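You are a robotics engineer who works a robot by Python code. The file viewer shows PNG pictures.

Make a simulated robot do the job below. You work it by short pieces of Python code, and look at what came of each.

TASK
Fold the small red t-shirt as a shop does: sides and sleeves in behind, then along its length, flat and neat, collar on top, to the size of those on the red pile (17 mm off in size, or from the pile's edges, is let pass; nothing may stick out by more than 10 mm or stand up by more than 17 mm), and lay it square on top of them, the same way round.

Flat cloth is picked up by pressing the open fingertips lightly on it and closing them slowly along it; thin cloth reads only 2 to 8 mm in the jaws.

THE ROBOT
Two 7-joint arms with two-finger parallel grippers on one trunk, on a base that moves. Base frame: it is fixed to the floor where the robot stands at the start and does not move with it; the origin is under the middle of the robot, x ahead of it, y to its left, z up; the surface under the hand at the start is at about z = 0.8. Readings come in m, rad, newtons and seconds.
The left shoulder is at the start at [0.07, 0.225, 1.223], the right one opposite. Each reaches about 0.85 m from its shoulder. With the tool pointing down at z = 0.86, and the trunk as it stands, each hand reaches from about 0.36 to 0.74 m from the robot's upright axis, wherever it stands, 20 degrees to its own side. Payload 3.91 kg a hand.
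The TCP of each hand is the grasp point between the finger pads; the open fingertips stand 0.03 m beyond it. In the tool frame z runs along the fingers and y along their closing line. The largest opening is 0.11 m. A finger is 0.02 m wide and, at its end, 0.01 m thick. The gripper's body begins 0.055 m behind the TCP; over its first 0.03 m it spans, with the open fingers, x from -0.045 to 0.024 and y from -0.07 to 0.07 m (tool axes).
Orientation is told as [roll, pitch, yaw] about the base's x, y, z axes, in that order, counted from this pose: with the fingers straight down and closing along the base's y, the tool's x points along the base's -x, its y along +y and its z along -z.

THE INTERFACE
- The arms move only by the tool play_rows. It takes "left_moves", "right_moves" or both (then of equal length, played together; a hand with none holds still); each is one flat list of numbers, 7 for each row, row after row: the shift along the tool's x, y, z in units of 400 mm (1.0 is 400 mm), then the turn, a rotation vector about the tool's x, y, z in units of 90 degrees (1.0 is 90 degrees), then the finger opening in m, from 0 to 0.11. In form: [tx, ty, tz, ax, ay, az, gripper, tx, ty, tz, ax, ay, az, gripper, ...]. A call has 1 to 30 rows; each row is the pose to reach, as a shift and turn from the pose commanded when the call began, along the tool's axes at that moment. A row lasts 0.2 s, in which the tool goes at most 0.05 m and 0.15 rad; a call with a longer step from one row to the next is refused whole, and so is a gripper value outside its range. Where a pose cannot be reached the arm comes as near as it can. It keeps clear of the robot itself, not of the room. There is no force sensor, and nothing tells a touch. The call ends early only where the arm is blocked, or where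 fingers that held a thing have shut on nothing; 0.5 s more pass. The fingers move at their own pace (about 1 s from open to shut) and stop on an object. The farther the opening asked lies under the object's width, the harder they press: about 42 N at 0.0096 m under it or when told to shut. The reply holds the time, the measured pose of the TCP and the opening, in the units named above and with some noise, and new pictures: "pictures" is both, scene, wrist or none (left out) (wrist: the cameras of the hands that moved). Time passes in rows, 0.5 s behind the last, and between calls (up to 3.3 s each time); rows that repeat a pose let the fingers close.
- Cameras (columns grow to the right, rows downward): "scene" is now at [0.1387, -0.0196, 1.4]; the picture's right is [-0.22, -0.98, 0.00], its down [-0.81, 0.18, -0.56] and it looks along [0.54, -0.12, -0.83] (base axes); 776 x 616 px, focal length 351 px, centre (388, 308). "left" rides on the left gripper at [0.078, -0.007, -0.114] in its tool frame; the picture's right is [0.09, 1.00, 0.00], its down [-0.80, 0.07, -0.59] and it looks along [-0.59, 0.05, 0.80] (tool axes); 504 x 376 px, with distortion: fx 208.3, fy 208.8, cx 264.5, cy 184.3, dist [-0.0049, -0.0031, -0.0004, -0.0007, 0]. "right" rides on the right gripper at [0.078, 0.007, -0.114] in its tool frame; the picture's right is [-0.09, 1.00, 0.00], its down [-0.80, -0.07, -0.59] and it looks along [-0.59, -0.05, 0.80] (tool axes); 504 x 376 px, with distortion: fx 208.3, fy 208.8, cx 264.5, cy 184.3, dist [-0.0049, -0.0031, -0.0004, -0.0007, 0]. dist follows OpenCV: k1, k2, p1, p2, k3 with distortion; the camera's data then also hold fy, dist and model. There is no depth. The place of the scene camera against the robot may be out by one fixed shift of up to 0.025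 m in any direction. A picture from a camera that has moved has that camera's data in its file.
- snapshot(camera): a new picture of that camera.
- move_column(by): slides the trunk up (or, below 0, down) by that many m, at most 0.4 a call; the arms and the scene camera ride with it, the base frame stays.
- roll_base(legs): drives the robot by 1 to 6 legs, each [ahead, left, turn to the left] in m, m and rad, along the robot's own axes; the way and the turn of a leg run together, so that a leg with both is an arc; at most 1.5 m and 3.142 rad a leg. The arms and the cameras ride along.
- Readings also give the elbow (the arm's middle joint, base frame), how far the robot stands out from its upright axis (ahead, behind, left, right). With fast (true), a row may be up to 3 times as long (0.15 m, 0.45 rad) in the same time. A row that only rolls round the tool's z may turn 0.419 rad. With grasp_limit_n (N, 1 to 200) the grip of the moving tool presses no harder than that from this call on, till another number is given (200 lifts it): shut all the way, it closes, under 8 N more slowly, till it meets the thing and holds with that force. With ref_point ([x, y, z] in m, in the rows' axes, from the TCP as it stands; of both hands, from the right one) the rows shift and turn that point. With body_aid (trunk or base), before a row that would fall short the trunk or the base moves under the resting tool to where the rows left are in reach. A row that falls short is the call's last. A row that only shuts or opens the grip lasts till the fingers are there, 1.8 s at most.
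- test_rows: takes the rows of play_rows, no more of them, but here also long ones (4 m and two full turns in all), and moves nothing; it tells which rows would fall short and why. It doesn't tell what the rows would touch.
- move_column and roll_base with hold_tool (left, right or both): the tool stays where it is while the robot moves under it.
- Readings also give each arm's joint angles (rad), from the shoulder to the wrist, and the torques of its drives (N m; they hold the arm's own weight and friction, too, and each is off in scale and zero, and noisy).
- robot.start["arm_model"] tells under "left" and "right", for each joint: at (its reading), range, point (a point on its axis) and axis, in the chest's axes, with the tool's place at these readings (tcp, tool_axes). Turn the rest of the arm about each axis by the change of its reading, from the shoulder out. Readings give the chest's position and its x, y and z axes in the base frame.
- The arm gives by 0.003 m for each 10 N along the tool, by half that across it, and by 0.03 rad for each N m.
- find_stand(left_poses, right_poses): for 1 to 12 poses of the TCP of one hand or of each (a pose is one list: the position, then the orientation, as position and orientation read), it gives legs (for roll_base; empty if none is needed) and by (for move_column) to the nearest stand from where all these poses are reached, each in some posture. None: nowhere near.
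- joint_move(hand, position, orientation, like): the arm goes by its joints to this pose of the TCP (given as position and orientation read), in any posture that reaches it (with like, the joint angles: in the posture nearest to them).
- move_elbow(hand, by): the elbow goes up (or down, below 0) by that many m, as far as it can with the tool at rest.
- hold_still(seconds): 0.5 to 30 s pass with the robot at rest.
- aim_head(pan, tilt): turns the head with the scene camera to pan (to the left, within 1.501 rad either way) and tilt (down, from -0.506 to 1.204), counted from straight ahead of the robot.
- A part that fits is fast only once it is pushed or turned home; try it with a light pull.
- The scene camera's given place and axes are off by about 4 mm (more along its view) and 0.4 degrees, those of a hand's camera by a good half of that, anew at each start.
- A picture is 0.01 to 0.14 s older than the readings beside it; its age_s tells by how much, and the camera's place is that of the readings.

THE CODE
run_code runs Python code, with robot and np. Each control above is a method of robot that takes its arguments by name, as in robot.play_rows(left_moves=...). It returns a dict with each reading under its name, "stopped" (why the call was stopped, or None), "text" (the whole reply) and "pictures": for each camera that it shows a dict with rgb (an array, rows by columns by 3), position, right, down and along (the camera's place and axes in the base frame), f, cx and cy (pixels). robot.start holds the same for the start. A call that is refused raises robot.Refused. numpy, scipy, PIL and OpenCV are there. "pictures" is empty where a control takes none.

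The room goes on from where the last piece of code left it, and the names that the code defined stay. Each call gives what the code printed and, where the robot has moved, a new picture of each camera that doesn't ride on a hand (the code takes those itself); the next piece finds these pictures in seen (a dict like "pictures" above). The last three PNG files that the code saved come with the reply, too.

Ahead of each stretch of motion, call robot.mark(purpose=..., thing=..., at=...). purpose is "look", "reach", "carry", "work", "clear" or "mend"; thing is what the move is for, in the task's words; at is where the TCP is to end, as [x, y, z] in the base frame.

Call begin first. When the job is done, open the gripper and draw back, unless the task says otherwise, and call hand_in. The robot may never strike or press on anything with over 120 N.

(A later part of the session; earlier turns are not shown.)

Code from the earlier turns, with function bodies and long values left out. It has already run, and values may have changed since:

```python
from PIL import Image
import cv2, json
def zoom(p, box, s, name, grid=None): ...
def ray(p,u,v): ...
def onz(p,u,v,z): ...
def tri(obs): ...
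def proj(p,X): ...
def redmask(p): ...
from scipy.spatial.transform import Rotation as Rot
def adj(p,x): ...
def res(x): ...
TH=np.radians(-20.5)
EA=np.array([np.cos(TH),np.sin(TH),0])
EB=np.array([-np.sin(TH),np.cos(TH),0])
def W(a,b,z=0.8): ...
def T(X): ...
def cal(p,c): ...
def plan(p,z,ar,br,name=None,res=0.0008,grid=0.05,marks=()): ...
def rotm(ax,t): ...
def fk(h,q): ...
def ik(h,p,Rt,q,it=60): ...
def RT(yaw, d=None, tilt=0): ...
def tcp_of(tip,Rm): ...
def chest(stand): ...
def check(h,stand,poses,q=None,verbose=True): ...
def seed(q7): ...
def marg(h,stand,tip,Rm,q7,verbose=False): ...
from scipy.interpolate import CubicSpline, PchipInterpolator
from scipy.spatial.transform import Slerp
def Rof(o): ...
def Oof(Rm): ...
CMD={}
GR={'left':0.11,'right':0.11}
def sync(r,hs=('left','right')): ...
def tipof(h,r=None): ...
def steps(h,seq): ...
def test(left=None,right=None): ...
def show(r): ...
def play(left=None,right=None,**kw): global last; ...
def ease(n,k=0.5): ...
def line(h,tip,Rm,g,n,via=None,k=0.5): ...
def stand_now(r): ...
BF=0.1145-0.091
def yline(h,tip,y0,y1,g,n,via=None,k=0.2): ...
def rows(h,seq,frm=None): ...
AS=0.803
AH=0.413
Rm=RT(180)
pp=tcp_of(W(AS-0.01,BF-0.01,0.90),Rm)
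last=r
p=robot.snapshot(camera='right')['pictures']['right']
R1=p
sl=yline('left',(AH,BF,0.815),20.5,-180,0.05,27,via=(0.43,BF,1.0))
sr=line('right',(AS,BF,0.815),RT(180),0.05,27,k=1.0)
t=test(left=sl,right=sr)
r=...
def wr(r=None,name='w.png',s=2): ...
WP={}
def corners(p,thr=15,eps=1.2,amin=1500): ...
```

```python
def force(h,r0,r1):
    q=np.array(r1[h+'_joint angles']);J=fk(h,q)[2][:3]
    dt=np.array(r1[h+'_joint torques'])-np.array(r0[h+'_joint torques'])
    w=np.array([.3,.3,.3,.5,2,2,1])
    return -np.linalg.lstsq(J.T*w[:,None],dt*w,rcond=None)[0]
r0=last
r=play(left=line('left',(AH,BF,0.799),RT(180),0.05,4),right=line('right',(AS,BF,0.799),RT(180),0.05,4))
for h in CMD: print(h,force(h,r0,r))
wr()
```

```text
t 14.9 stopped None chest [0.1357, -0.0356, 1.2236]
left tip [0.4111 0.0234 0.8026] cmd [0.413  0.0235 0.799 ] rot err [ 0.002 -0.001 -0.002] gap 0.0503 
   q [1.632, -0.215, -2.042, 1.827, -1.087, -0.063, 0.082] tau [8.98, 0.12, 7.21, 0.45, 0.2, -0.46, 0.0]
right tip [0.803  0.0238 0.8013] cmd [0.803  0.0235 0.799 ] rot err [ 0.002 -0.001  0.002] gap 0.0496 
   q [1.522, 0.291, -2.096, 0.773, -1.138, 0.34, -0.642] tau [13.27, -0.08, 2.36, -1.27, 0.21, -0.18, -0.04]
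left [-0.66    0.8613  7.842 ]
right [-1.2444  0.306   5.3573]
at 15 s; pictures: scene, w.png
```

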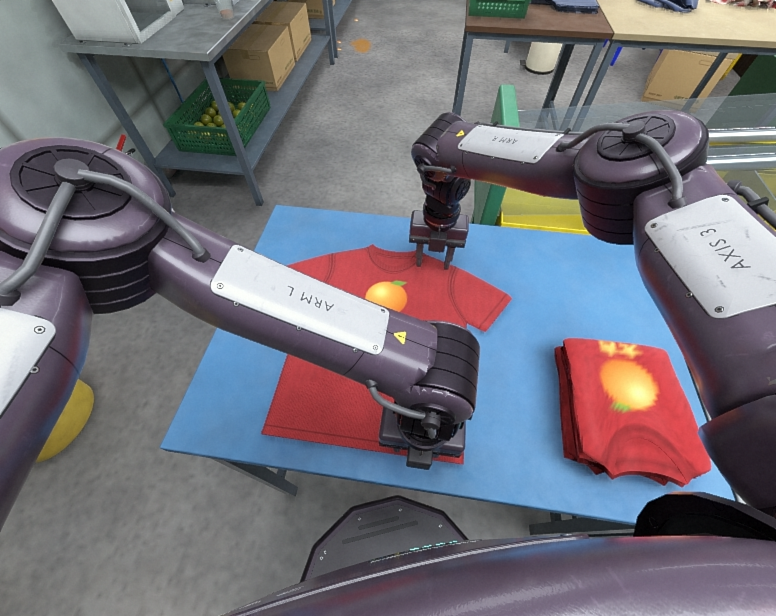

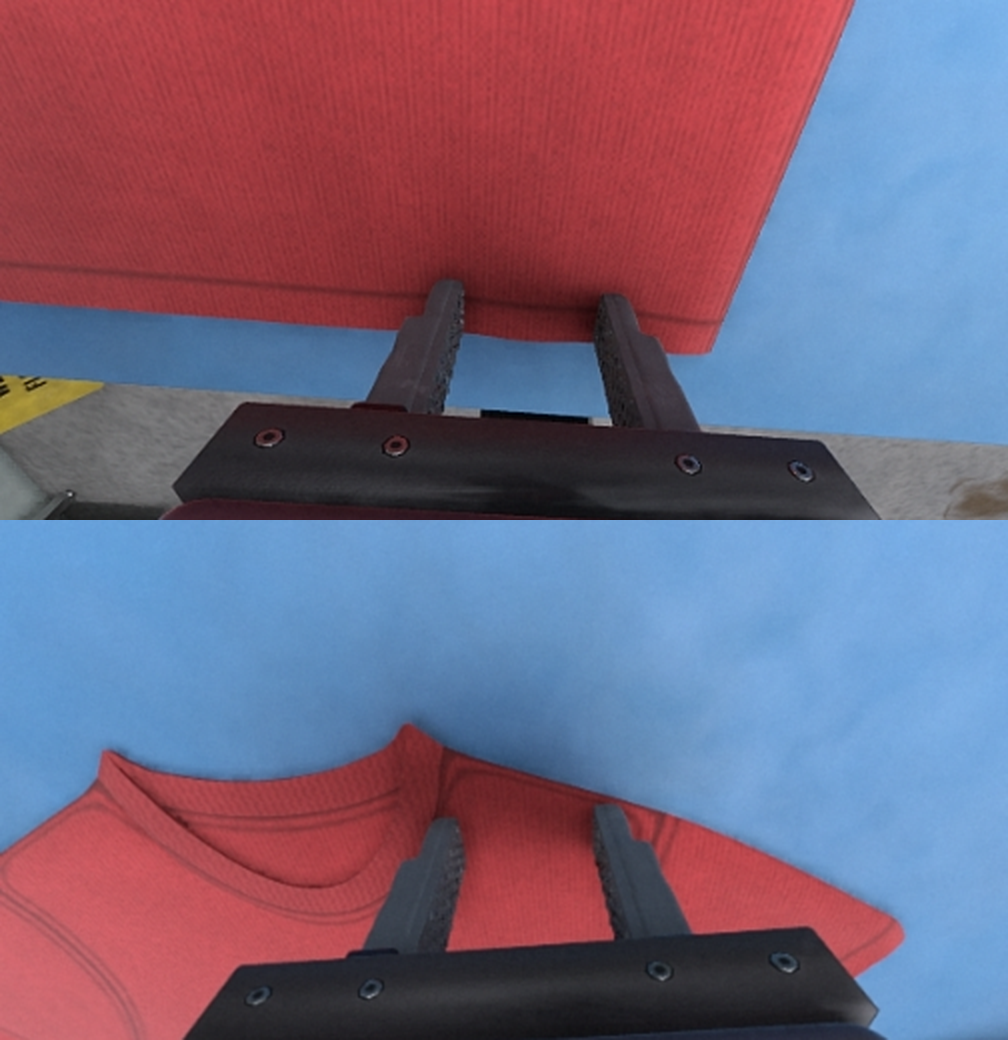

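```python
def closing(h,g0,step=0.004):
    gs=list(np.arange(g0-step,0.0125,-step))+[0,0]
    return [(tipof(h),CMD[h][1],g) for g in gs]
r=play(left=closing('left',0.05),right=closing('right',0.05))
for h in CMD: print(h,force(h,r0,r))
wr()
```

```text
t 42.5 stopped None chest [0.1358, -0.0356, 1.2235]
left tip [0.4119 0.0223 0.8028] cmd [0.413  0.0235 0.799 ] rot err [-0.005  0.002  0.001] gap 0.0063 
   q [1.632, -0.211, -2.042, 1.827, -1.084, -0.065, 0.082] tau [9.21, 0.94, 7.46, 1.24, 0.03, -0.14, 0.06]
right tip [0.8031 0.0246 0.8013] cmd [0.803  0.0235 0.799 ] rot err [ 0.003 -0.001  0.002] gap 0.0051 
   q [1.52, 0.291, -2.093, 0.773, -1.138, 0.337, -0.644] tau [13.15, 0.6, 2.29, -1.07, -0.08, -0.27, -0.02]
left [ 0.5146 -0.4954  4.7527]
right [-0.4565  1.1735  5.1766]
at 43 s; pictures: scene, w.png
```

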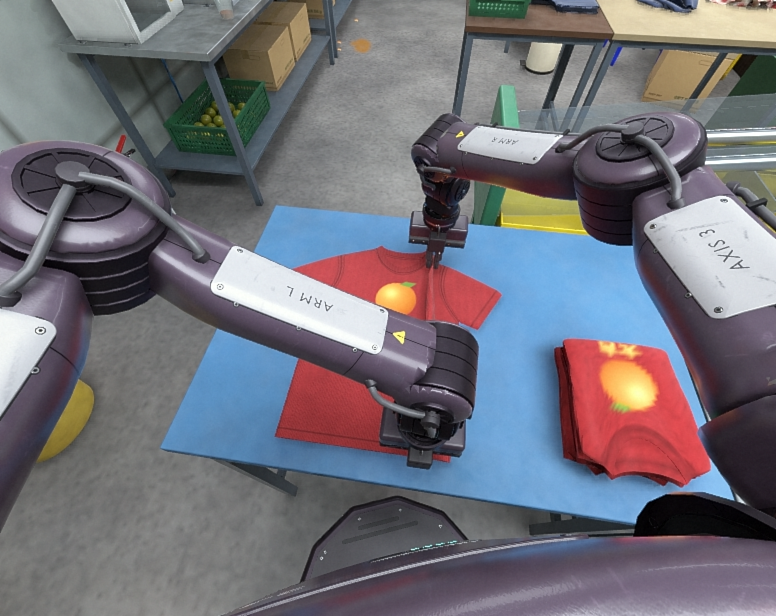

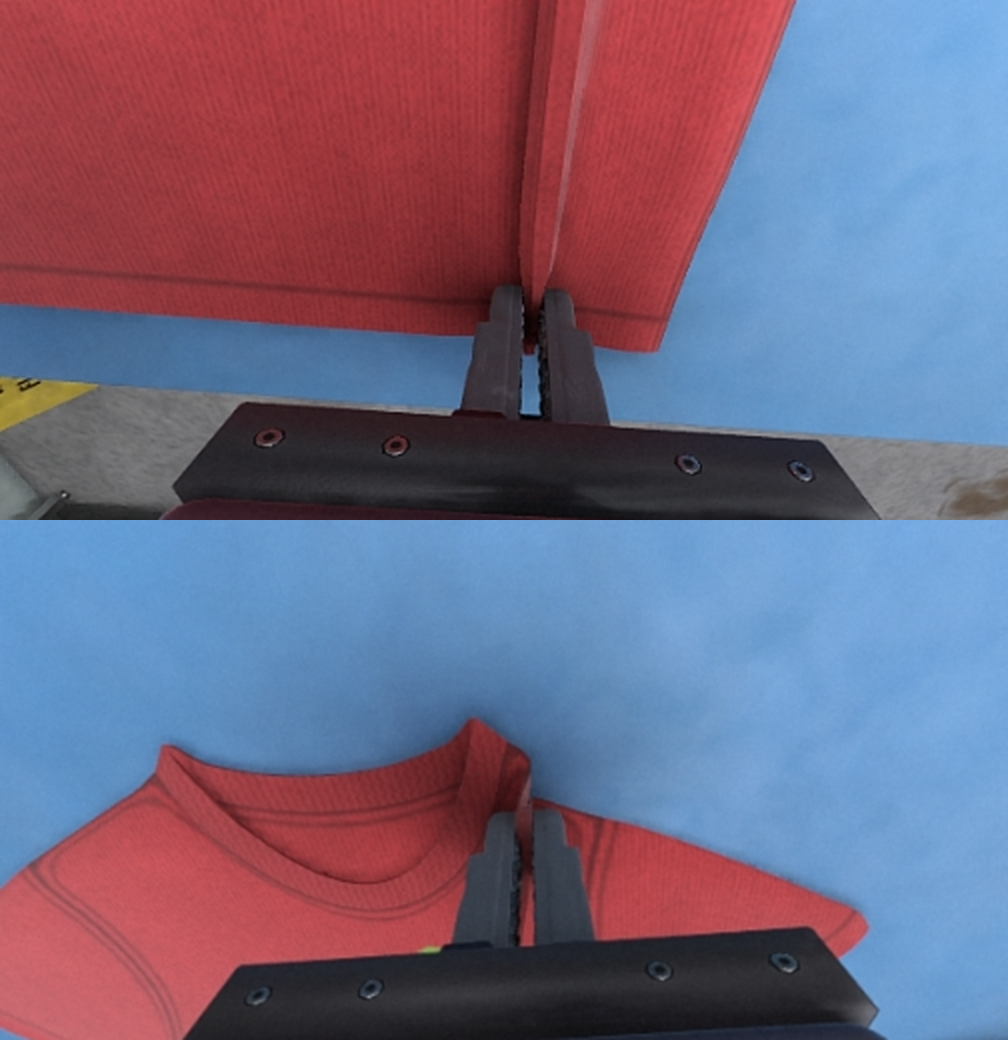

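```python
def setframe(deg):
    global TH,EA,EB
    TH=np.radians(deg);EA=np.array([np.cos(TH),np.sin(TH),0]);EB=np.array([-np.sin(TH),np.cos(TH),0])
print('flap edge',T(onz(cal(WP['left'],'left'),329,175.5,0.803)),'far hem',T(onz(cal(seen['scene'],'scene'),275,436.5,0.803)),'sleeve tip',T(onz(cal(WP['right'],'right'),433.5,203,0.803)),'collar',T(onz(cal(WP['right'],'right'),81.5,112,0.803)))
setframe(0)
print(tipof('left'),tipof('right'))
def sm(u,a=0,b=1):
    t=np.clip((u-a)/(b-a),0,1);return t*t*(3-2*t)
def pair(tr,psi,D,z,tilt,g=0.0,yl=180,yr=180):
    # tr: right tip (x,y); psi: direction from left hand to right hand (deg); lean toward psi-90
    e=np.array([np.cos(np.radians(psi)),np.sin(np.radians(psi))])
    tl=np.array(tr)-D*e
    return (np.r_[tl,z],RT(psi+yl,psi-90,tilt),g),(np.r_[tr,z],RT(psi+yr,psi-90,tilt),g)
tr0=tipof('right')[:2];tr1=np.array([0.85,-0.245]);N=28
SL=[];SR=[]
for u in np.arange(1,N+1)/N:
    z=0.799+0.341*(0.35*sm(u,0,1)+0.65*sm(u,-0.03,0.62))
    w=sm(u,0.05,1)
    tr=tr0+(tr1-tr0)*sm(u,0.55,1)+np.array([-0.045,0.02])*np.sin(np.pi*sm(u,0.0,1))
    l_,r_=pair(tr,-20.5-69.5*w,0.390+0.003*sm(u,0,0.3),z,30*sm(u,0.3,1))
    SL.append(l_);SR.append(r_)
for i in range(0,N,3): print(SL[i][0],SR[i][0])
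t=test(left=SL,right=SR)
```

```text
flap edge [ 0.3963 -0.0326  0.803 ] far hem [0.3972 0.2568 0.803 ] sleeve tip [ 0.7426 -0.1253  0.803 ] collar [0.8485 0.146  0.803 ]
[ 0.3951 -0.1226  0.799 ] [ 0.7604 -0.2592  0.799 ]
[ 0.3944 -0.1223  0.8058] [ 0.7598 -0.259   0.8058]
[ 0.3906 -0.1068  0.8443] [ 0.7526 -0.2557  0.8443]
[ 0.3938 -0.0627  0.9056] [ 0.7392 -0.2498  0.9056]
[ 0.4133 -0.0036  0.976 ] [ 0.7247 -0.2433  0.976 ]
[0.4562 0.0554 1.0419] [ 0.716  -0.2395  1.0419]
[0.5239 0.1013 1.0895] [ 0.7185 -0.2402  1.0895]
[0.6224 0.1302 1.1109] [ 0.747  -0.2425  1.1109]
[0.7305 0.1438 1.1259] [ 0.7921 -0.2443  1.1259]
[0.8158 0.1476 1.1362] [ 0.8327 -0.245   1.1362]
[0.85  0.148 1.14 ] [ 0.85  -0.245  1.14 ]
{'left': (28, (np.float64(0.0363), 0.078)), 'right': (28, (np.float64(0.0242), 0.078))}
every row is in reach
at 43 s; pictures: scene
```

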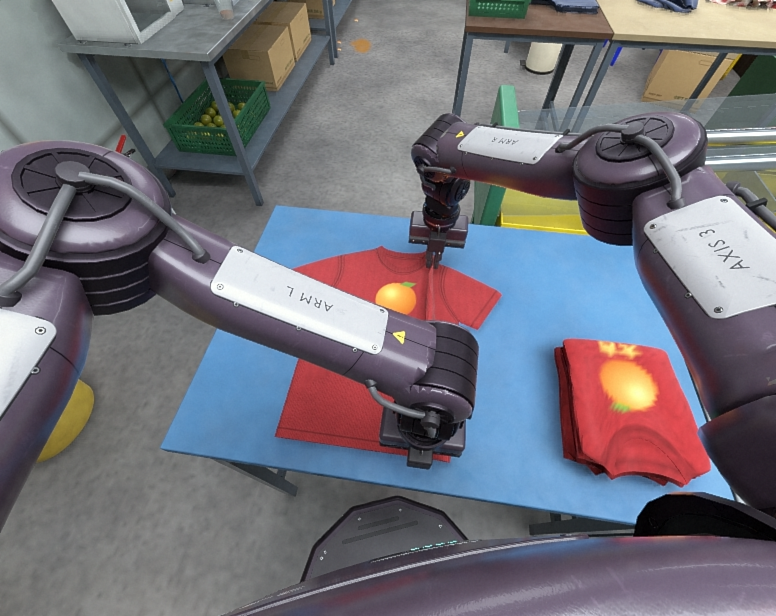

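```python
def laypath(x0,z0,x1,z1,n):
    # 45-degree descent that flattens out at the end
    X=np.array([x0,x0-0.06,x0-0.16,x1+0.125,x1+0.05,x1+0.02,x1]);Z=np.array([z0,z0-0.045,z0-0.15,z1+0.075,z1+0.02,z1+0.004,z1])
    s=np.r_[0,np.cumsum(np.hypot(np.diff(X),np.diff(Z)))];s/=s[-1]
    u=ease(n,0.6);return PchipInterpolator(s,X)(u),PchipInterpolator(s,Z)(u)
X,Z=laypath(0.85,1.14,0.48,0.81,24)
LL,LR=zip(*[pair((x,-0.245),-90,0.393,z,30) for x,z in zip(X,Z)])
t=test(left=SL[1::2]+list(LL[1::2]),right=SR[1::2]+list(LR[1::2]))
if 'every row' in t['text']:
    robot.mark(purpose="work",thing="small red t-shirt: fold the first side and sleeve behind",at=[0.465,-0.245,0.836])
    r=play(left=SL,right=SR)
    wr()
```

```text
{'left': (26, (np.float64(0.0719), 0.154)), 'right': (26, (np.float64(0.0563), 0.154))}
every row is in reach
t 48.6 stopped None chest [0.138, -0.0351, 1.2234]
left tip [0.8495 0.1486 1.1405] cmd [0.85  0.148 1.14 ] rot err [ 0.    -0.     0.003] gap 0.0031 
   q [2.22, 0.356, -2.194, 1.168, -1.068, 0.323, -2.281] tau [17.04, 0.35, 8.53, -6.21, 0.57, -0.69, 0.0]
right tip [ 0.8493 -0.2445  1.1401] cmd [ 0.85  -0.245  1.14 ] rot err [-0.004  0.004  0.   ] gap 0.0036 
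   q [2.159, 0.443, -2.066, 1.145, -1.164, 0.237, 0.737] tau [14.67, -1.95, 4.9, -2.73, 0.61, -0.37, -0.02]
at 49 s; pictures: scene, w.png
```

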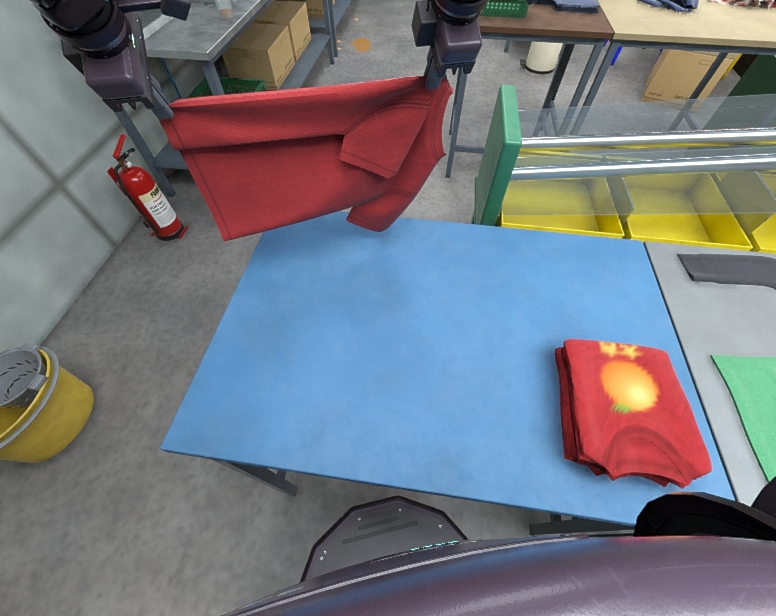

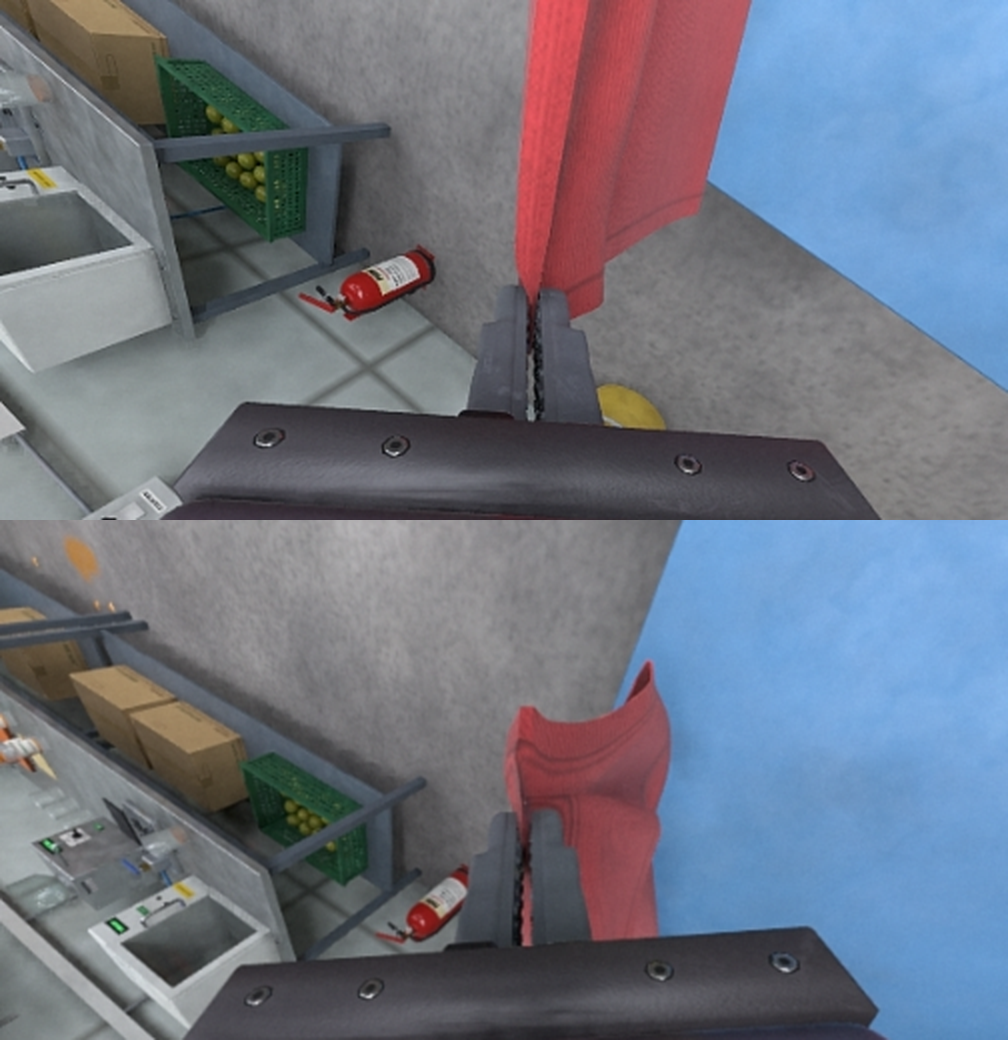

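```python
p=robot.snapshot(camera='scene')['pictures']['scene']
zoom(p,(140,55,480,255),4,'a.png',20)
pc=cal(p,'scene')
def onx(p,u,v,x):
    o,d=ray(p,u,v); return o+d*(x-o[0])/d[0]
for k,uv in dict(hemlow=(224,240),sltip=(383,231),sllow=(347,220),flaphem=(178,150),ftip=(388,178),flow=(340,159),ridge=(300,88)).items(): print(k,onx(pc,*uv,0.855))
print(last['left_finger_gap'],last['right_finger_gap'])
```

```text
hemlow [0.855  0.1661 0.8829]
sltip [ 0.855  -0.1652  0.8378]
sllow [ 0.855  -0.0878  0.8858]
flaphem [0.855  0.1619 1.0801]
ftip [ 0.855  -0.177   0.9748]
flow [ 0.855  -0.0893  1.0281]
ridge [ 0.855  -0.0438  1.1504]
0.0031 0.0036
at 50 s; pictures: a.png
```

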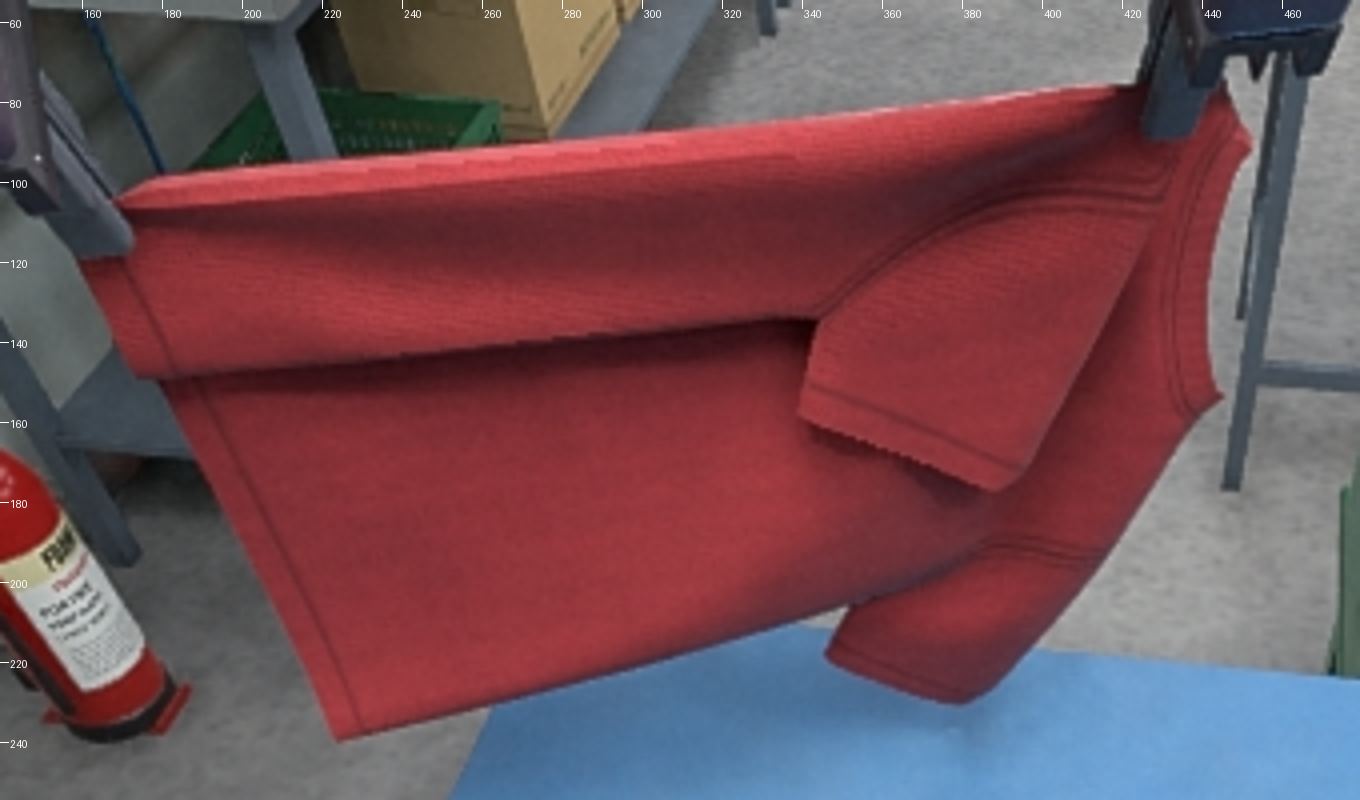

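```python
X,Z=laypath(0.85,1.14,0.48,0.811,26)
YR=-0.255
LL,LR=zip(*[pair((x,-0.245+(YR+0.245)*sm(i,0,7)),-90,0.393,z,30) for i,(x,z) in enumerate(zip(X,Z))])
t=test(left=list(LL),right=list(LR))
if 'every row' in t['text']:
    r=play(left=list(LL),right=list(LR))
    wr()
    plan(cal(seen['scene'] if False else robot.snapshot(camera='scene')['pictures']['scene'],'scene'),0.803,(0.38,0.9),(-0.4,0.3),'a.png',res=0.0006)
```

```text
{'left': (26, (np.float64(0.0262), 0.0)), 'right': (26, (np.float64(0.0262), 0.0))}
every row is in reach
t 56.2 stopped None chest [0.135, -0.035, 1.2225]
left tip [0.478  0.1382 0.8116] cmd [0.48  0.138 0.811] rot err [-0.    -0.    -0.004] gap 0.0031 
   q [1.464, 0.932, -2.203, 2.386, -0.834, -1.049, -1.991] tau [8.06, 0.64, 7.07, 6.16, 0.21, -0.64, 0.0]
right tip [ 0.4789 -0.2547  0.8116] cmd [ 0.48  -0.255  0.811] rot err [0.002 0.004 0.   ] gap 0.0036 
   q [1.353, 1.316, -2.173, 2.419, -0.44, -0.979, 0.522] tau [5.39, 1.41, 3.43, 3.84, 0.72, -0.33, 0.02]
at 56 s; pictures: scene, w.png, a.png
```

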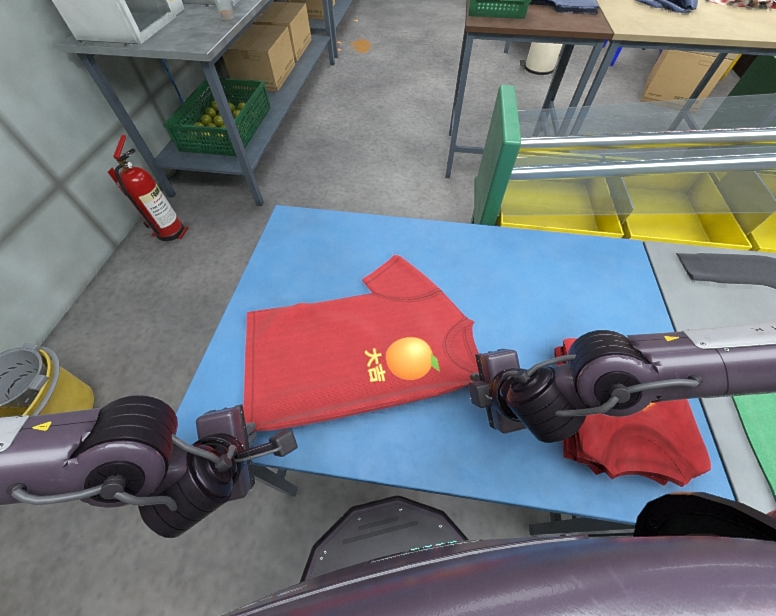

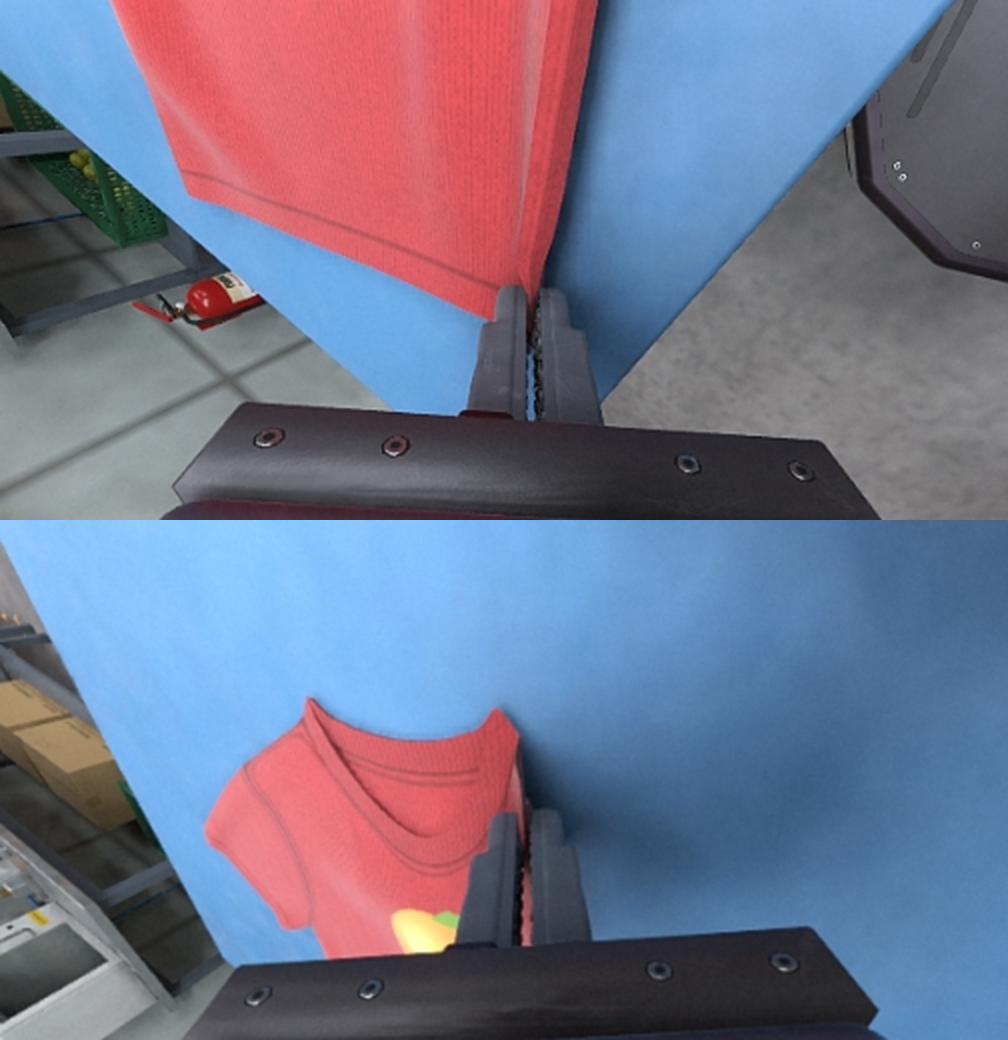

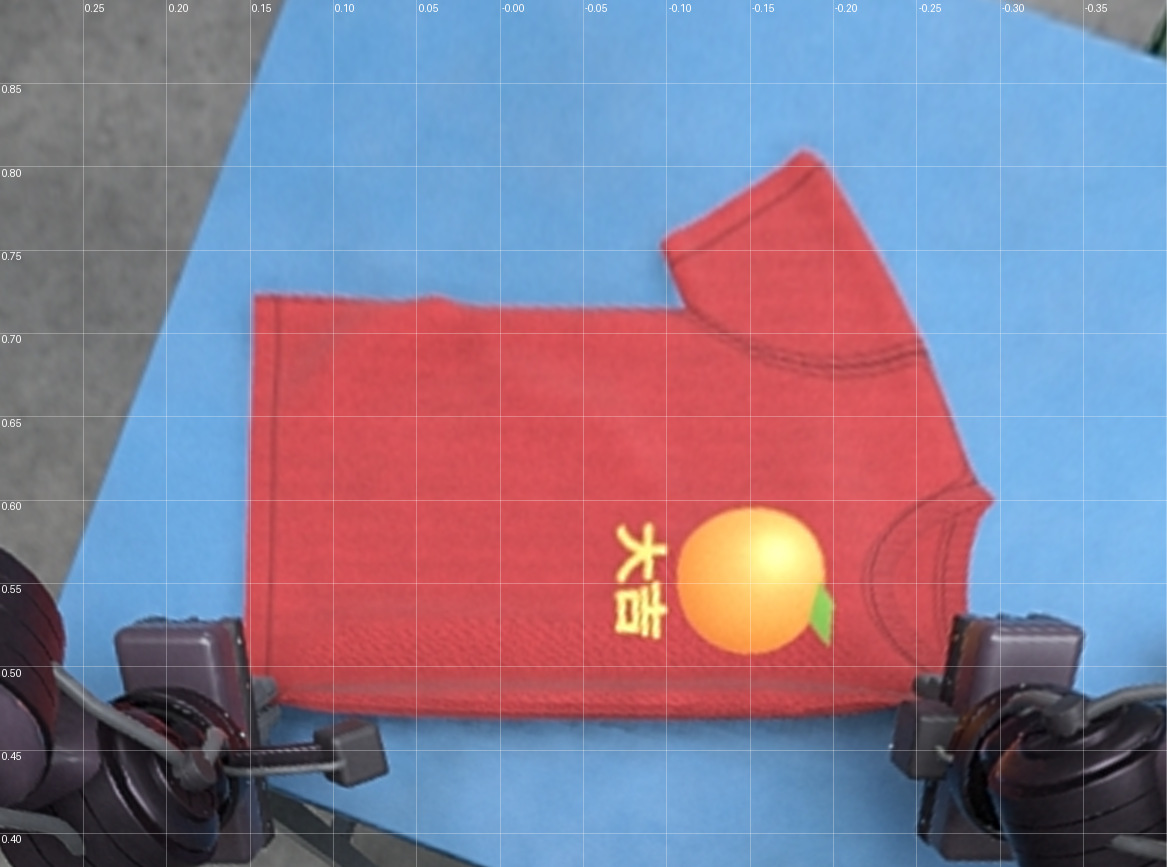

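```python
def spline_path(h,keys,n,k=0.5,g=None):
    # keys: list of (tip,R,g); path starts at the commanded pose
    tips=np.array([tipof(h)]+[q[0] for q in keys]);Rs=Rot.from_matrix([CMD[h][1]]+[q[1] for q in keys]);gs=[GR[h] if g is None else g]+[q[2] for q in keys]
    d=np.linalg.norm(np.diff(tips,axis=0),axis=1)+0.12*np.array([(Rs[i].inv()*Rs[i+1]).magnitude() for i in range(len(keys))])
    s=np.r_[0,np.cumsum(d)];s/=s[-1];u=np.clip(ease(n,k),0,1)
    tp=PchipInterpolator(s,tips)(u);Rr=Slerp(s,Rs)(u).as_matrix()
    return [(tp[i],Rr[i],gs[min(len(gs)-1,max(1,np.searchsorted(s,u[i]-1e-9)))]) for i in range(n)]
sq={}
for h,y in(('left',0.136),('right',-0.253)):
    t0=tipof(h);R0h=CMD[h][1]
    sq[h]=[(t0,R0h,0.018)]+spline_path(h,[(t0+[-0.022,0,0.022],R0h,0.018),(t0+[-0.015,0,0.06],RT(90,180,24),0.018),((0.56,y,0.885),RT(90,180,10),0.05),((0.638,y,0.84),RT(90),0.05)],13)
t=test(**sq)
if 'every row' in t['text']:
    robot.mark(purpose="reach",thing="small red t-shirt, second fold line",at=[0.638,-0.253,0.83])
    r=play(**sq);wr()
    def sc(): return cal(robot.snapshot(camera='scene')['pictures']['scene'],'scene')
    Sc=sc();plan(Sc,0.804,(0.4,0.85),(-0.35,0.2),'a.png',res=0.0004)
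```

```text
{'left': (14, (np.float64(0.0312), 0.061)), 'right': (14, (np.float64(0.0312), 0.061))}
right hand would fall short: row 4, 5 (row 4: joint 4 at its end (1 is at the shoulder); short by 0.023 m and 0.035 rad; another posture of the arm reaches the last pose; with body_aid the robot looks for a place from which the rows are in reach)
at 56 s; pictures: scene
```

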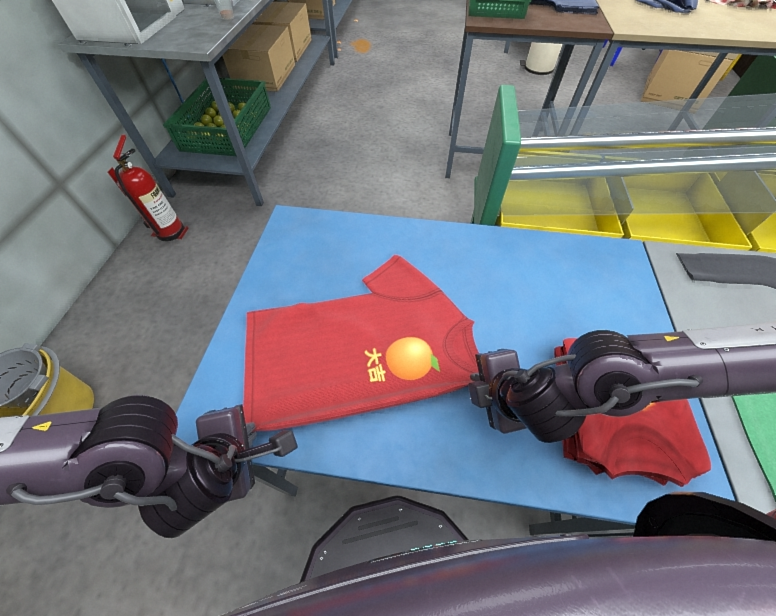

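```python
def sc(): return cal(robot.snapshot(camera='scene')['pictures']['scene'],'scene')
sq={}
for h,y in(('left',0.136),('right',-0.253)):
    t0=tipof(h);R0h=CMD[h][1]
    sq[h]=[(t0,R0h,0.018)]+spline_path(h,[(t0+[-0.023,0,0.02],RT(90,180,20),0.018),(t0+[-0.02,0,0.05],RT(90,180,12),0.018),((0.56,y,0.875),RT(90,180,5),0.05),((0.638,y,0.84),RT(90),0.05)],13)
t=test(**sq)
if 'every row' in t['text']:
    robot.mark(purpose="reach",thing="small red t-shirt, second fold line",at=[0.638,-0.253,0.83])
    r=play(**sq);wr()
    Sc=sc();plan(Sc,0.804,(0.4,0.85),(-0.35,0.2),'a.png',res=0.0004)
```

```text
{'left': (14, (np.float64(0.0335), 0.077)), 'right': (14, (np.float64(0.0335), 0.077))}
every row is in reach
t 60.7 stopped None chest [0.1374, -0.0349, 1.2232]
left tip [0.6366 0.1364 0.8402] cmd [0.638 0.136 0.84 ] rot err [ 0.003 -0.002  0.002] gap 0.0502 
   q [1.621, 0.6, -1.93, 1.583, -1.239, 0.03, -2.159] tau [15.4, 0.45, 10.62, 0.88, 0.05, -0.1, 0.03]
right tip [ 0.6384 -0.2527  0.8396] cmd [ 0.638 -0.253  0.84 ] rot err [ 0.002 -0.002  0.003] gap 0.0496 
   q [1.595, 0.73, -1.892, 1.588, -1.26, 0.009, 0.857] tau [12.77, -0.8, 5.9, 0.36, -0.1, 0.03, -0.06]
at 61 s; pictures: scene, w.png, a.png
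```

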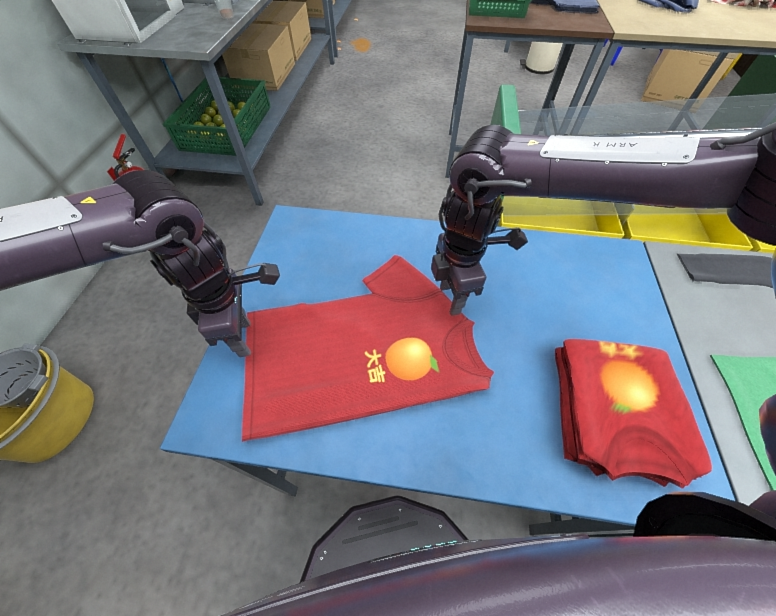

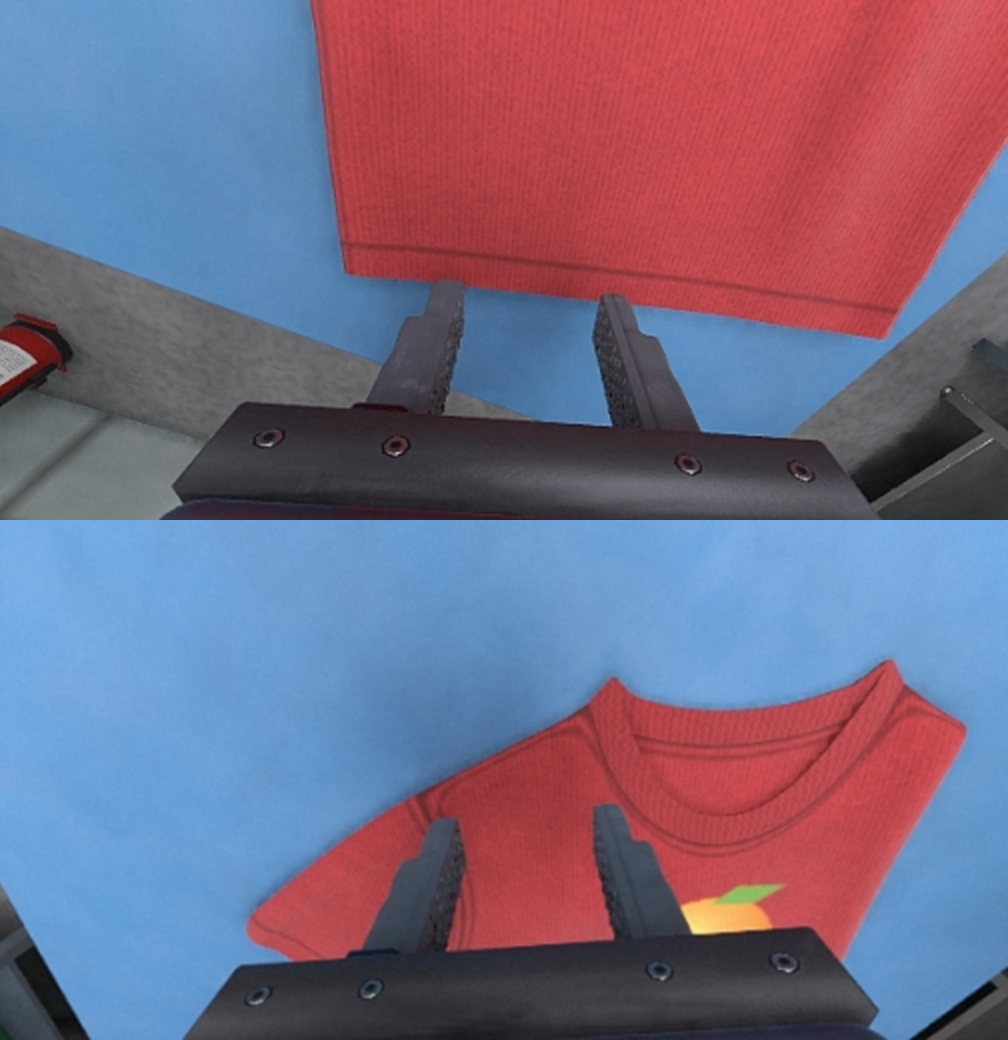

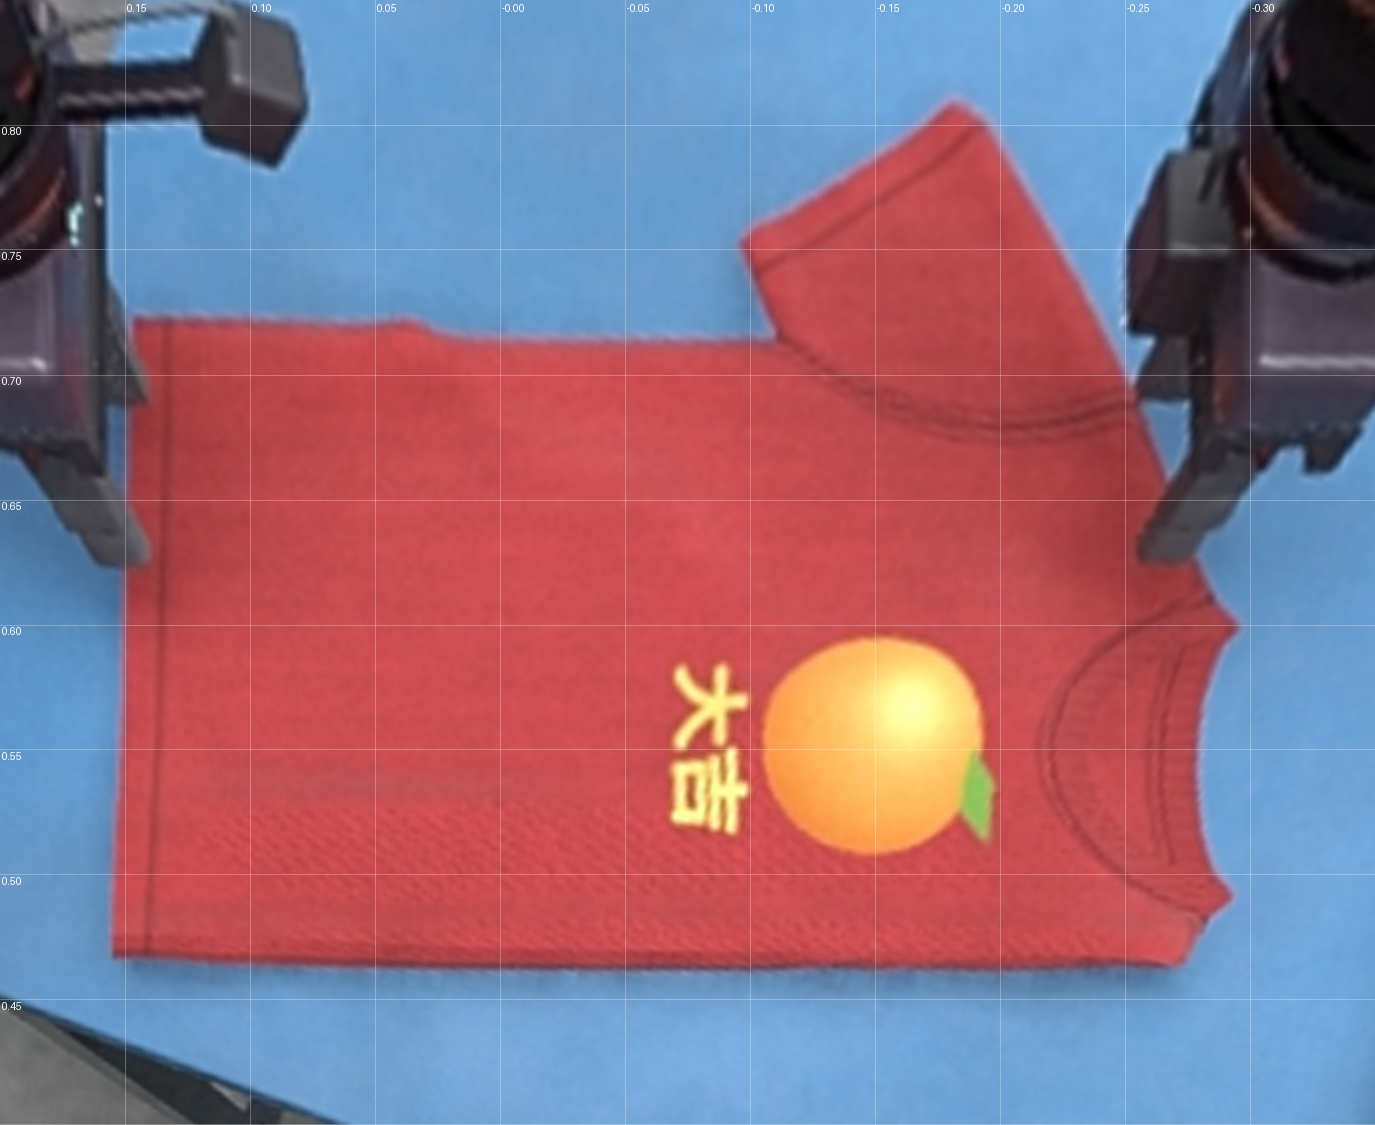

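```python
PL=np.array([0.647,0.135]);PR=np.array([0.641,-0.249])
e=(PR-PL);D2=np.linalg.norm(e);psi=np.degrees(np.arctan2(e[1],e[0]));e/=D2;nrm=np.array([-e[1],e[0]])
print(psi,D2,nrm)
def st2(dx,z,tilt,g=0.0,ext=0.0):
    Rm=RT(psi+180,psi+90,tilt)
    return (np.r_[PL+nrm*dx-e*ext/2,z],Rm,g),(np.r_[PR+nrm*dx+e*ext/2,z],Rm,g)
for tl in(25,30,35):
    seq=[st2(0,0.80,0),st2(-0.022,0.80,0),st2(-0.07,0.855,5),st2(-0.12,0.91,15),st2(-0.177,0.972,tl),st2(-0.14,0.92,tl),st2(-0.1,0.885,tl),st2(-0.06,0.85,tl),st2(-0.016,0.811,tl),st2(0.007,0.83,tl-10),st2(0.005,0.86,tl-18)]
    a_,b_=zip(*seq);print(tl);test(left=list(a_),right=list(b_))
```

```text
-90.89517371021108 0.38404687213932626 [ 0.9999 -0.0156]
25
{'left': (11, (np.float64(0.0796), 0.175)), 'right': (11, (np.float64(0.0796), 0.175))}
every row is in reach
30
{'left': (11, (np.float64(0.0772), 0.262)), 'right': (11, (np.float64(0.0772), 0.262))}
every row is in reach
35
{'left': (11, (np.float64(0.0747), 0.349)), 'right': (11, (np.float64(0.0747), 0.349))}
left hand would fall short: row 9, 10 (row 9: joint 3, 5 at its end (1 is at the shoulder); short by 0.033 m and 0.0 rad; another posture of the arm reaches the last pose; with body_aid the robot looks for a place from which the rows are in reach)
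right hand would fall short: row 9 (row 9: joint 3, 5 at its end (1 is at the shoulder); short by 0.027 m and 0.0 rad; another posture of the arm reaches the last pose; with body_aid the robot looks for a place from which the rows are in reach)
at 61 s; pictures: scene
```

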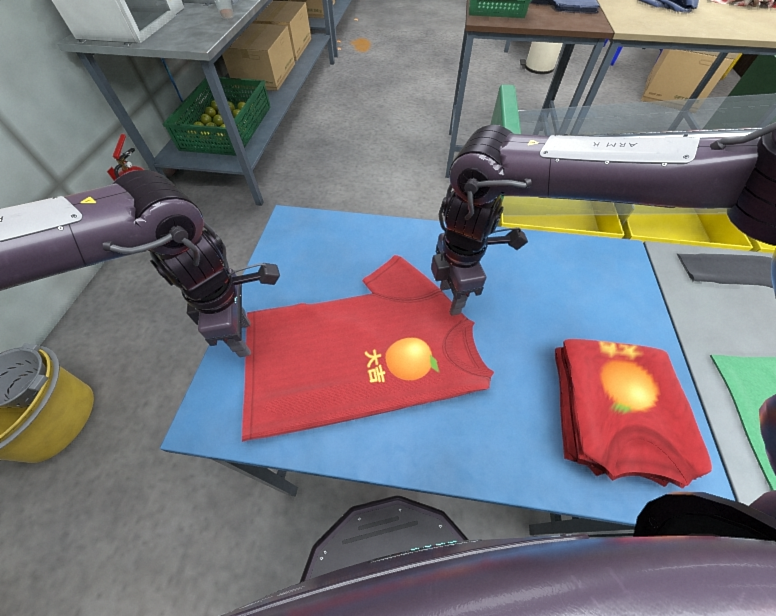

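```python
r0=last
a_,b_=st2(0,0.799,0,0.05)
sl=line('left',a_[0],a_[1],0.05,6,via=np.r_[PL,0.825],k=1.0);sr=line('right',b_[0],b_[1],0.05,6,via=np.r_[PR,0.825],k=1.0)
r=play(left=sl,right=sr)
F={h:force(h,r0,r) for h in CMD};print(F)
if all(tipof(h,r)[2]>0.8003 for h in CMD):
    seq=[st2(-(0.05-g)/2,0.799,0,g) for g in np.arange(0.047,0.0135,-0.003)]+[st2(-0.020,0.799,0,0),st2(-0.0215,0.799,0,0),st2(-0.022,0.799,0,0),st2(-0.0225,0.7993,0,0)]
    a_,b_=zip(*seq)
    r=play(left=list(a_),right=list(b_))
wr();Sc=sc();plan(Sc,0.804,(0.4,0.85),(-0.35,0.2),'a.png',res=0.0005)
```

```text
t 62.1 stopped None chest [0.1355, -0.035, 1.224]
left tip [0.646  0.1352 0.8026] cmd [0.647 0.135 0.799] rot err [ 0.005 -0.002 -0.   ] gap 0.0502 
   q [1.562, 0.541, -1.984, 1.475, -1.154, 0.024, -2.217] tau [11.95, -0.39, 7.41, 0.32, 0.25, 0.09, -0.03]
right tip [ 0.6417 -0.2487  0.8016] cmd [ 0.641 -0.249  0.799] rot err [ 0.002 -0.002 -0.   ] gap 0.0496 
   q [1.531, 0.675, -1.937, 1.508, -1.175, -0.01, 0.852] tau [10.71, -0.88, 4.61, 0.66, 0.08, 0.24, -0.05]
{'left': array([-0.1922,  0.7744,  9.1362]), 'right': array([ 0.2389, -1.087 ,  4.7817])}
t 65.6 stopped None chest [0.1363, -0.0349, 1.2237]
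left tip [0.6245 0.135  0.8027] cmd [0.6245 0.1354 0.7993] rot err [-0.002 -0.005 -0.002] gap 0.0049 
   q [1.564, 0.595, -1.979, 1.583, -1.152, -0.017, -2.173] tau [11.75, 1.22, 7.04, 1.43, -0.2, 0.11, -0.01]
right tip [ 0.6209 -0.2477  0.8016] cmd [ 0.6185 -0.2486  0.7993] rot err [ 0.002 -0.002 -0.   ] gap 0.0037 
   q [1.527, 0.724, -1.929, 1.604, -1.18, -0.047, 0.894] tau [9.74, 0.64, 3.91, 1.24, -0.37, 0.16, -0.01]
at 66 s; pictures: scene, w.png, a.png
```

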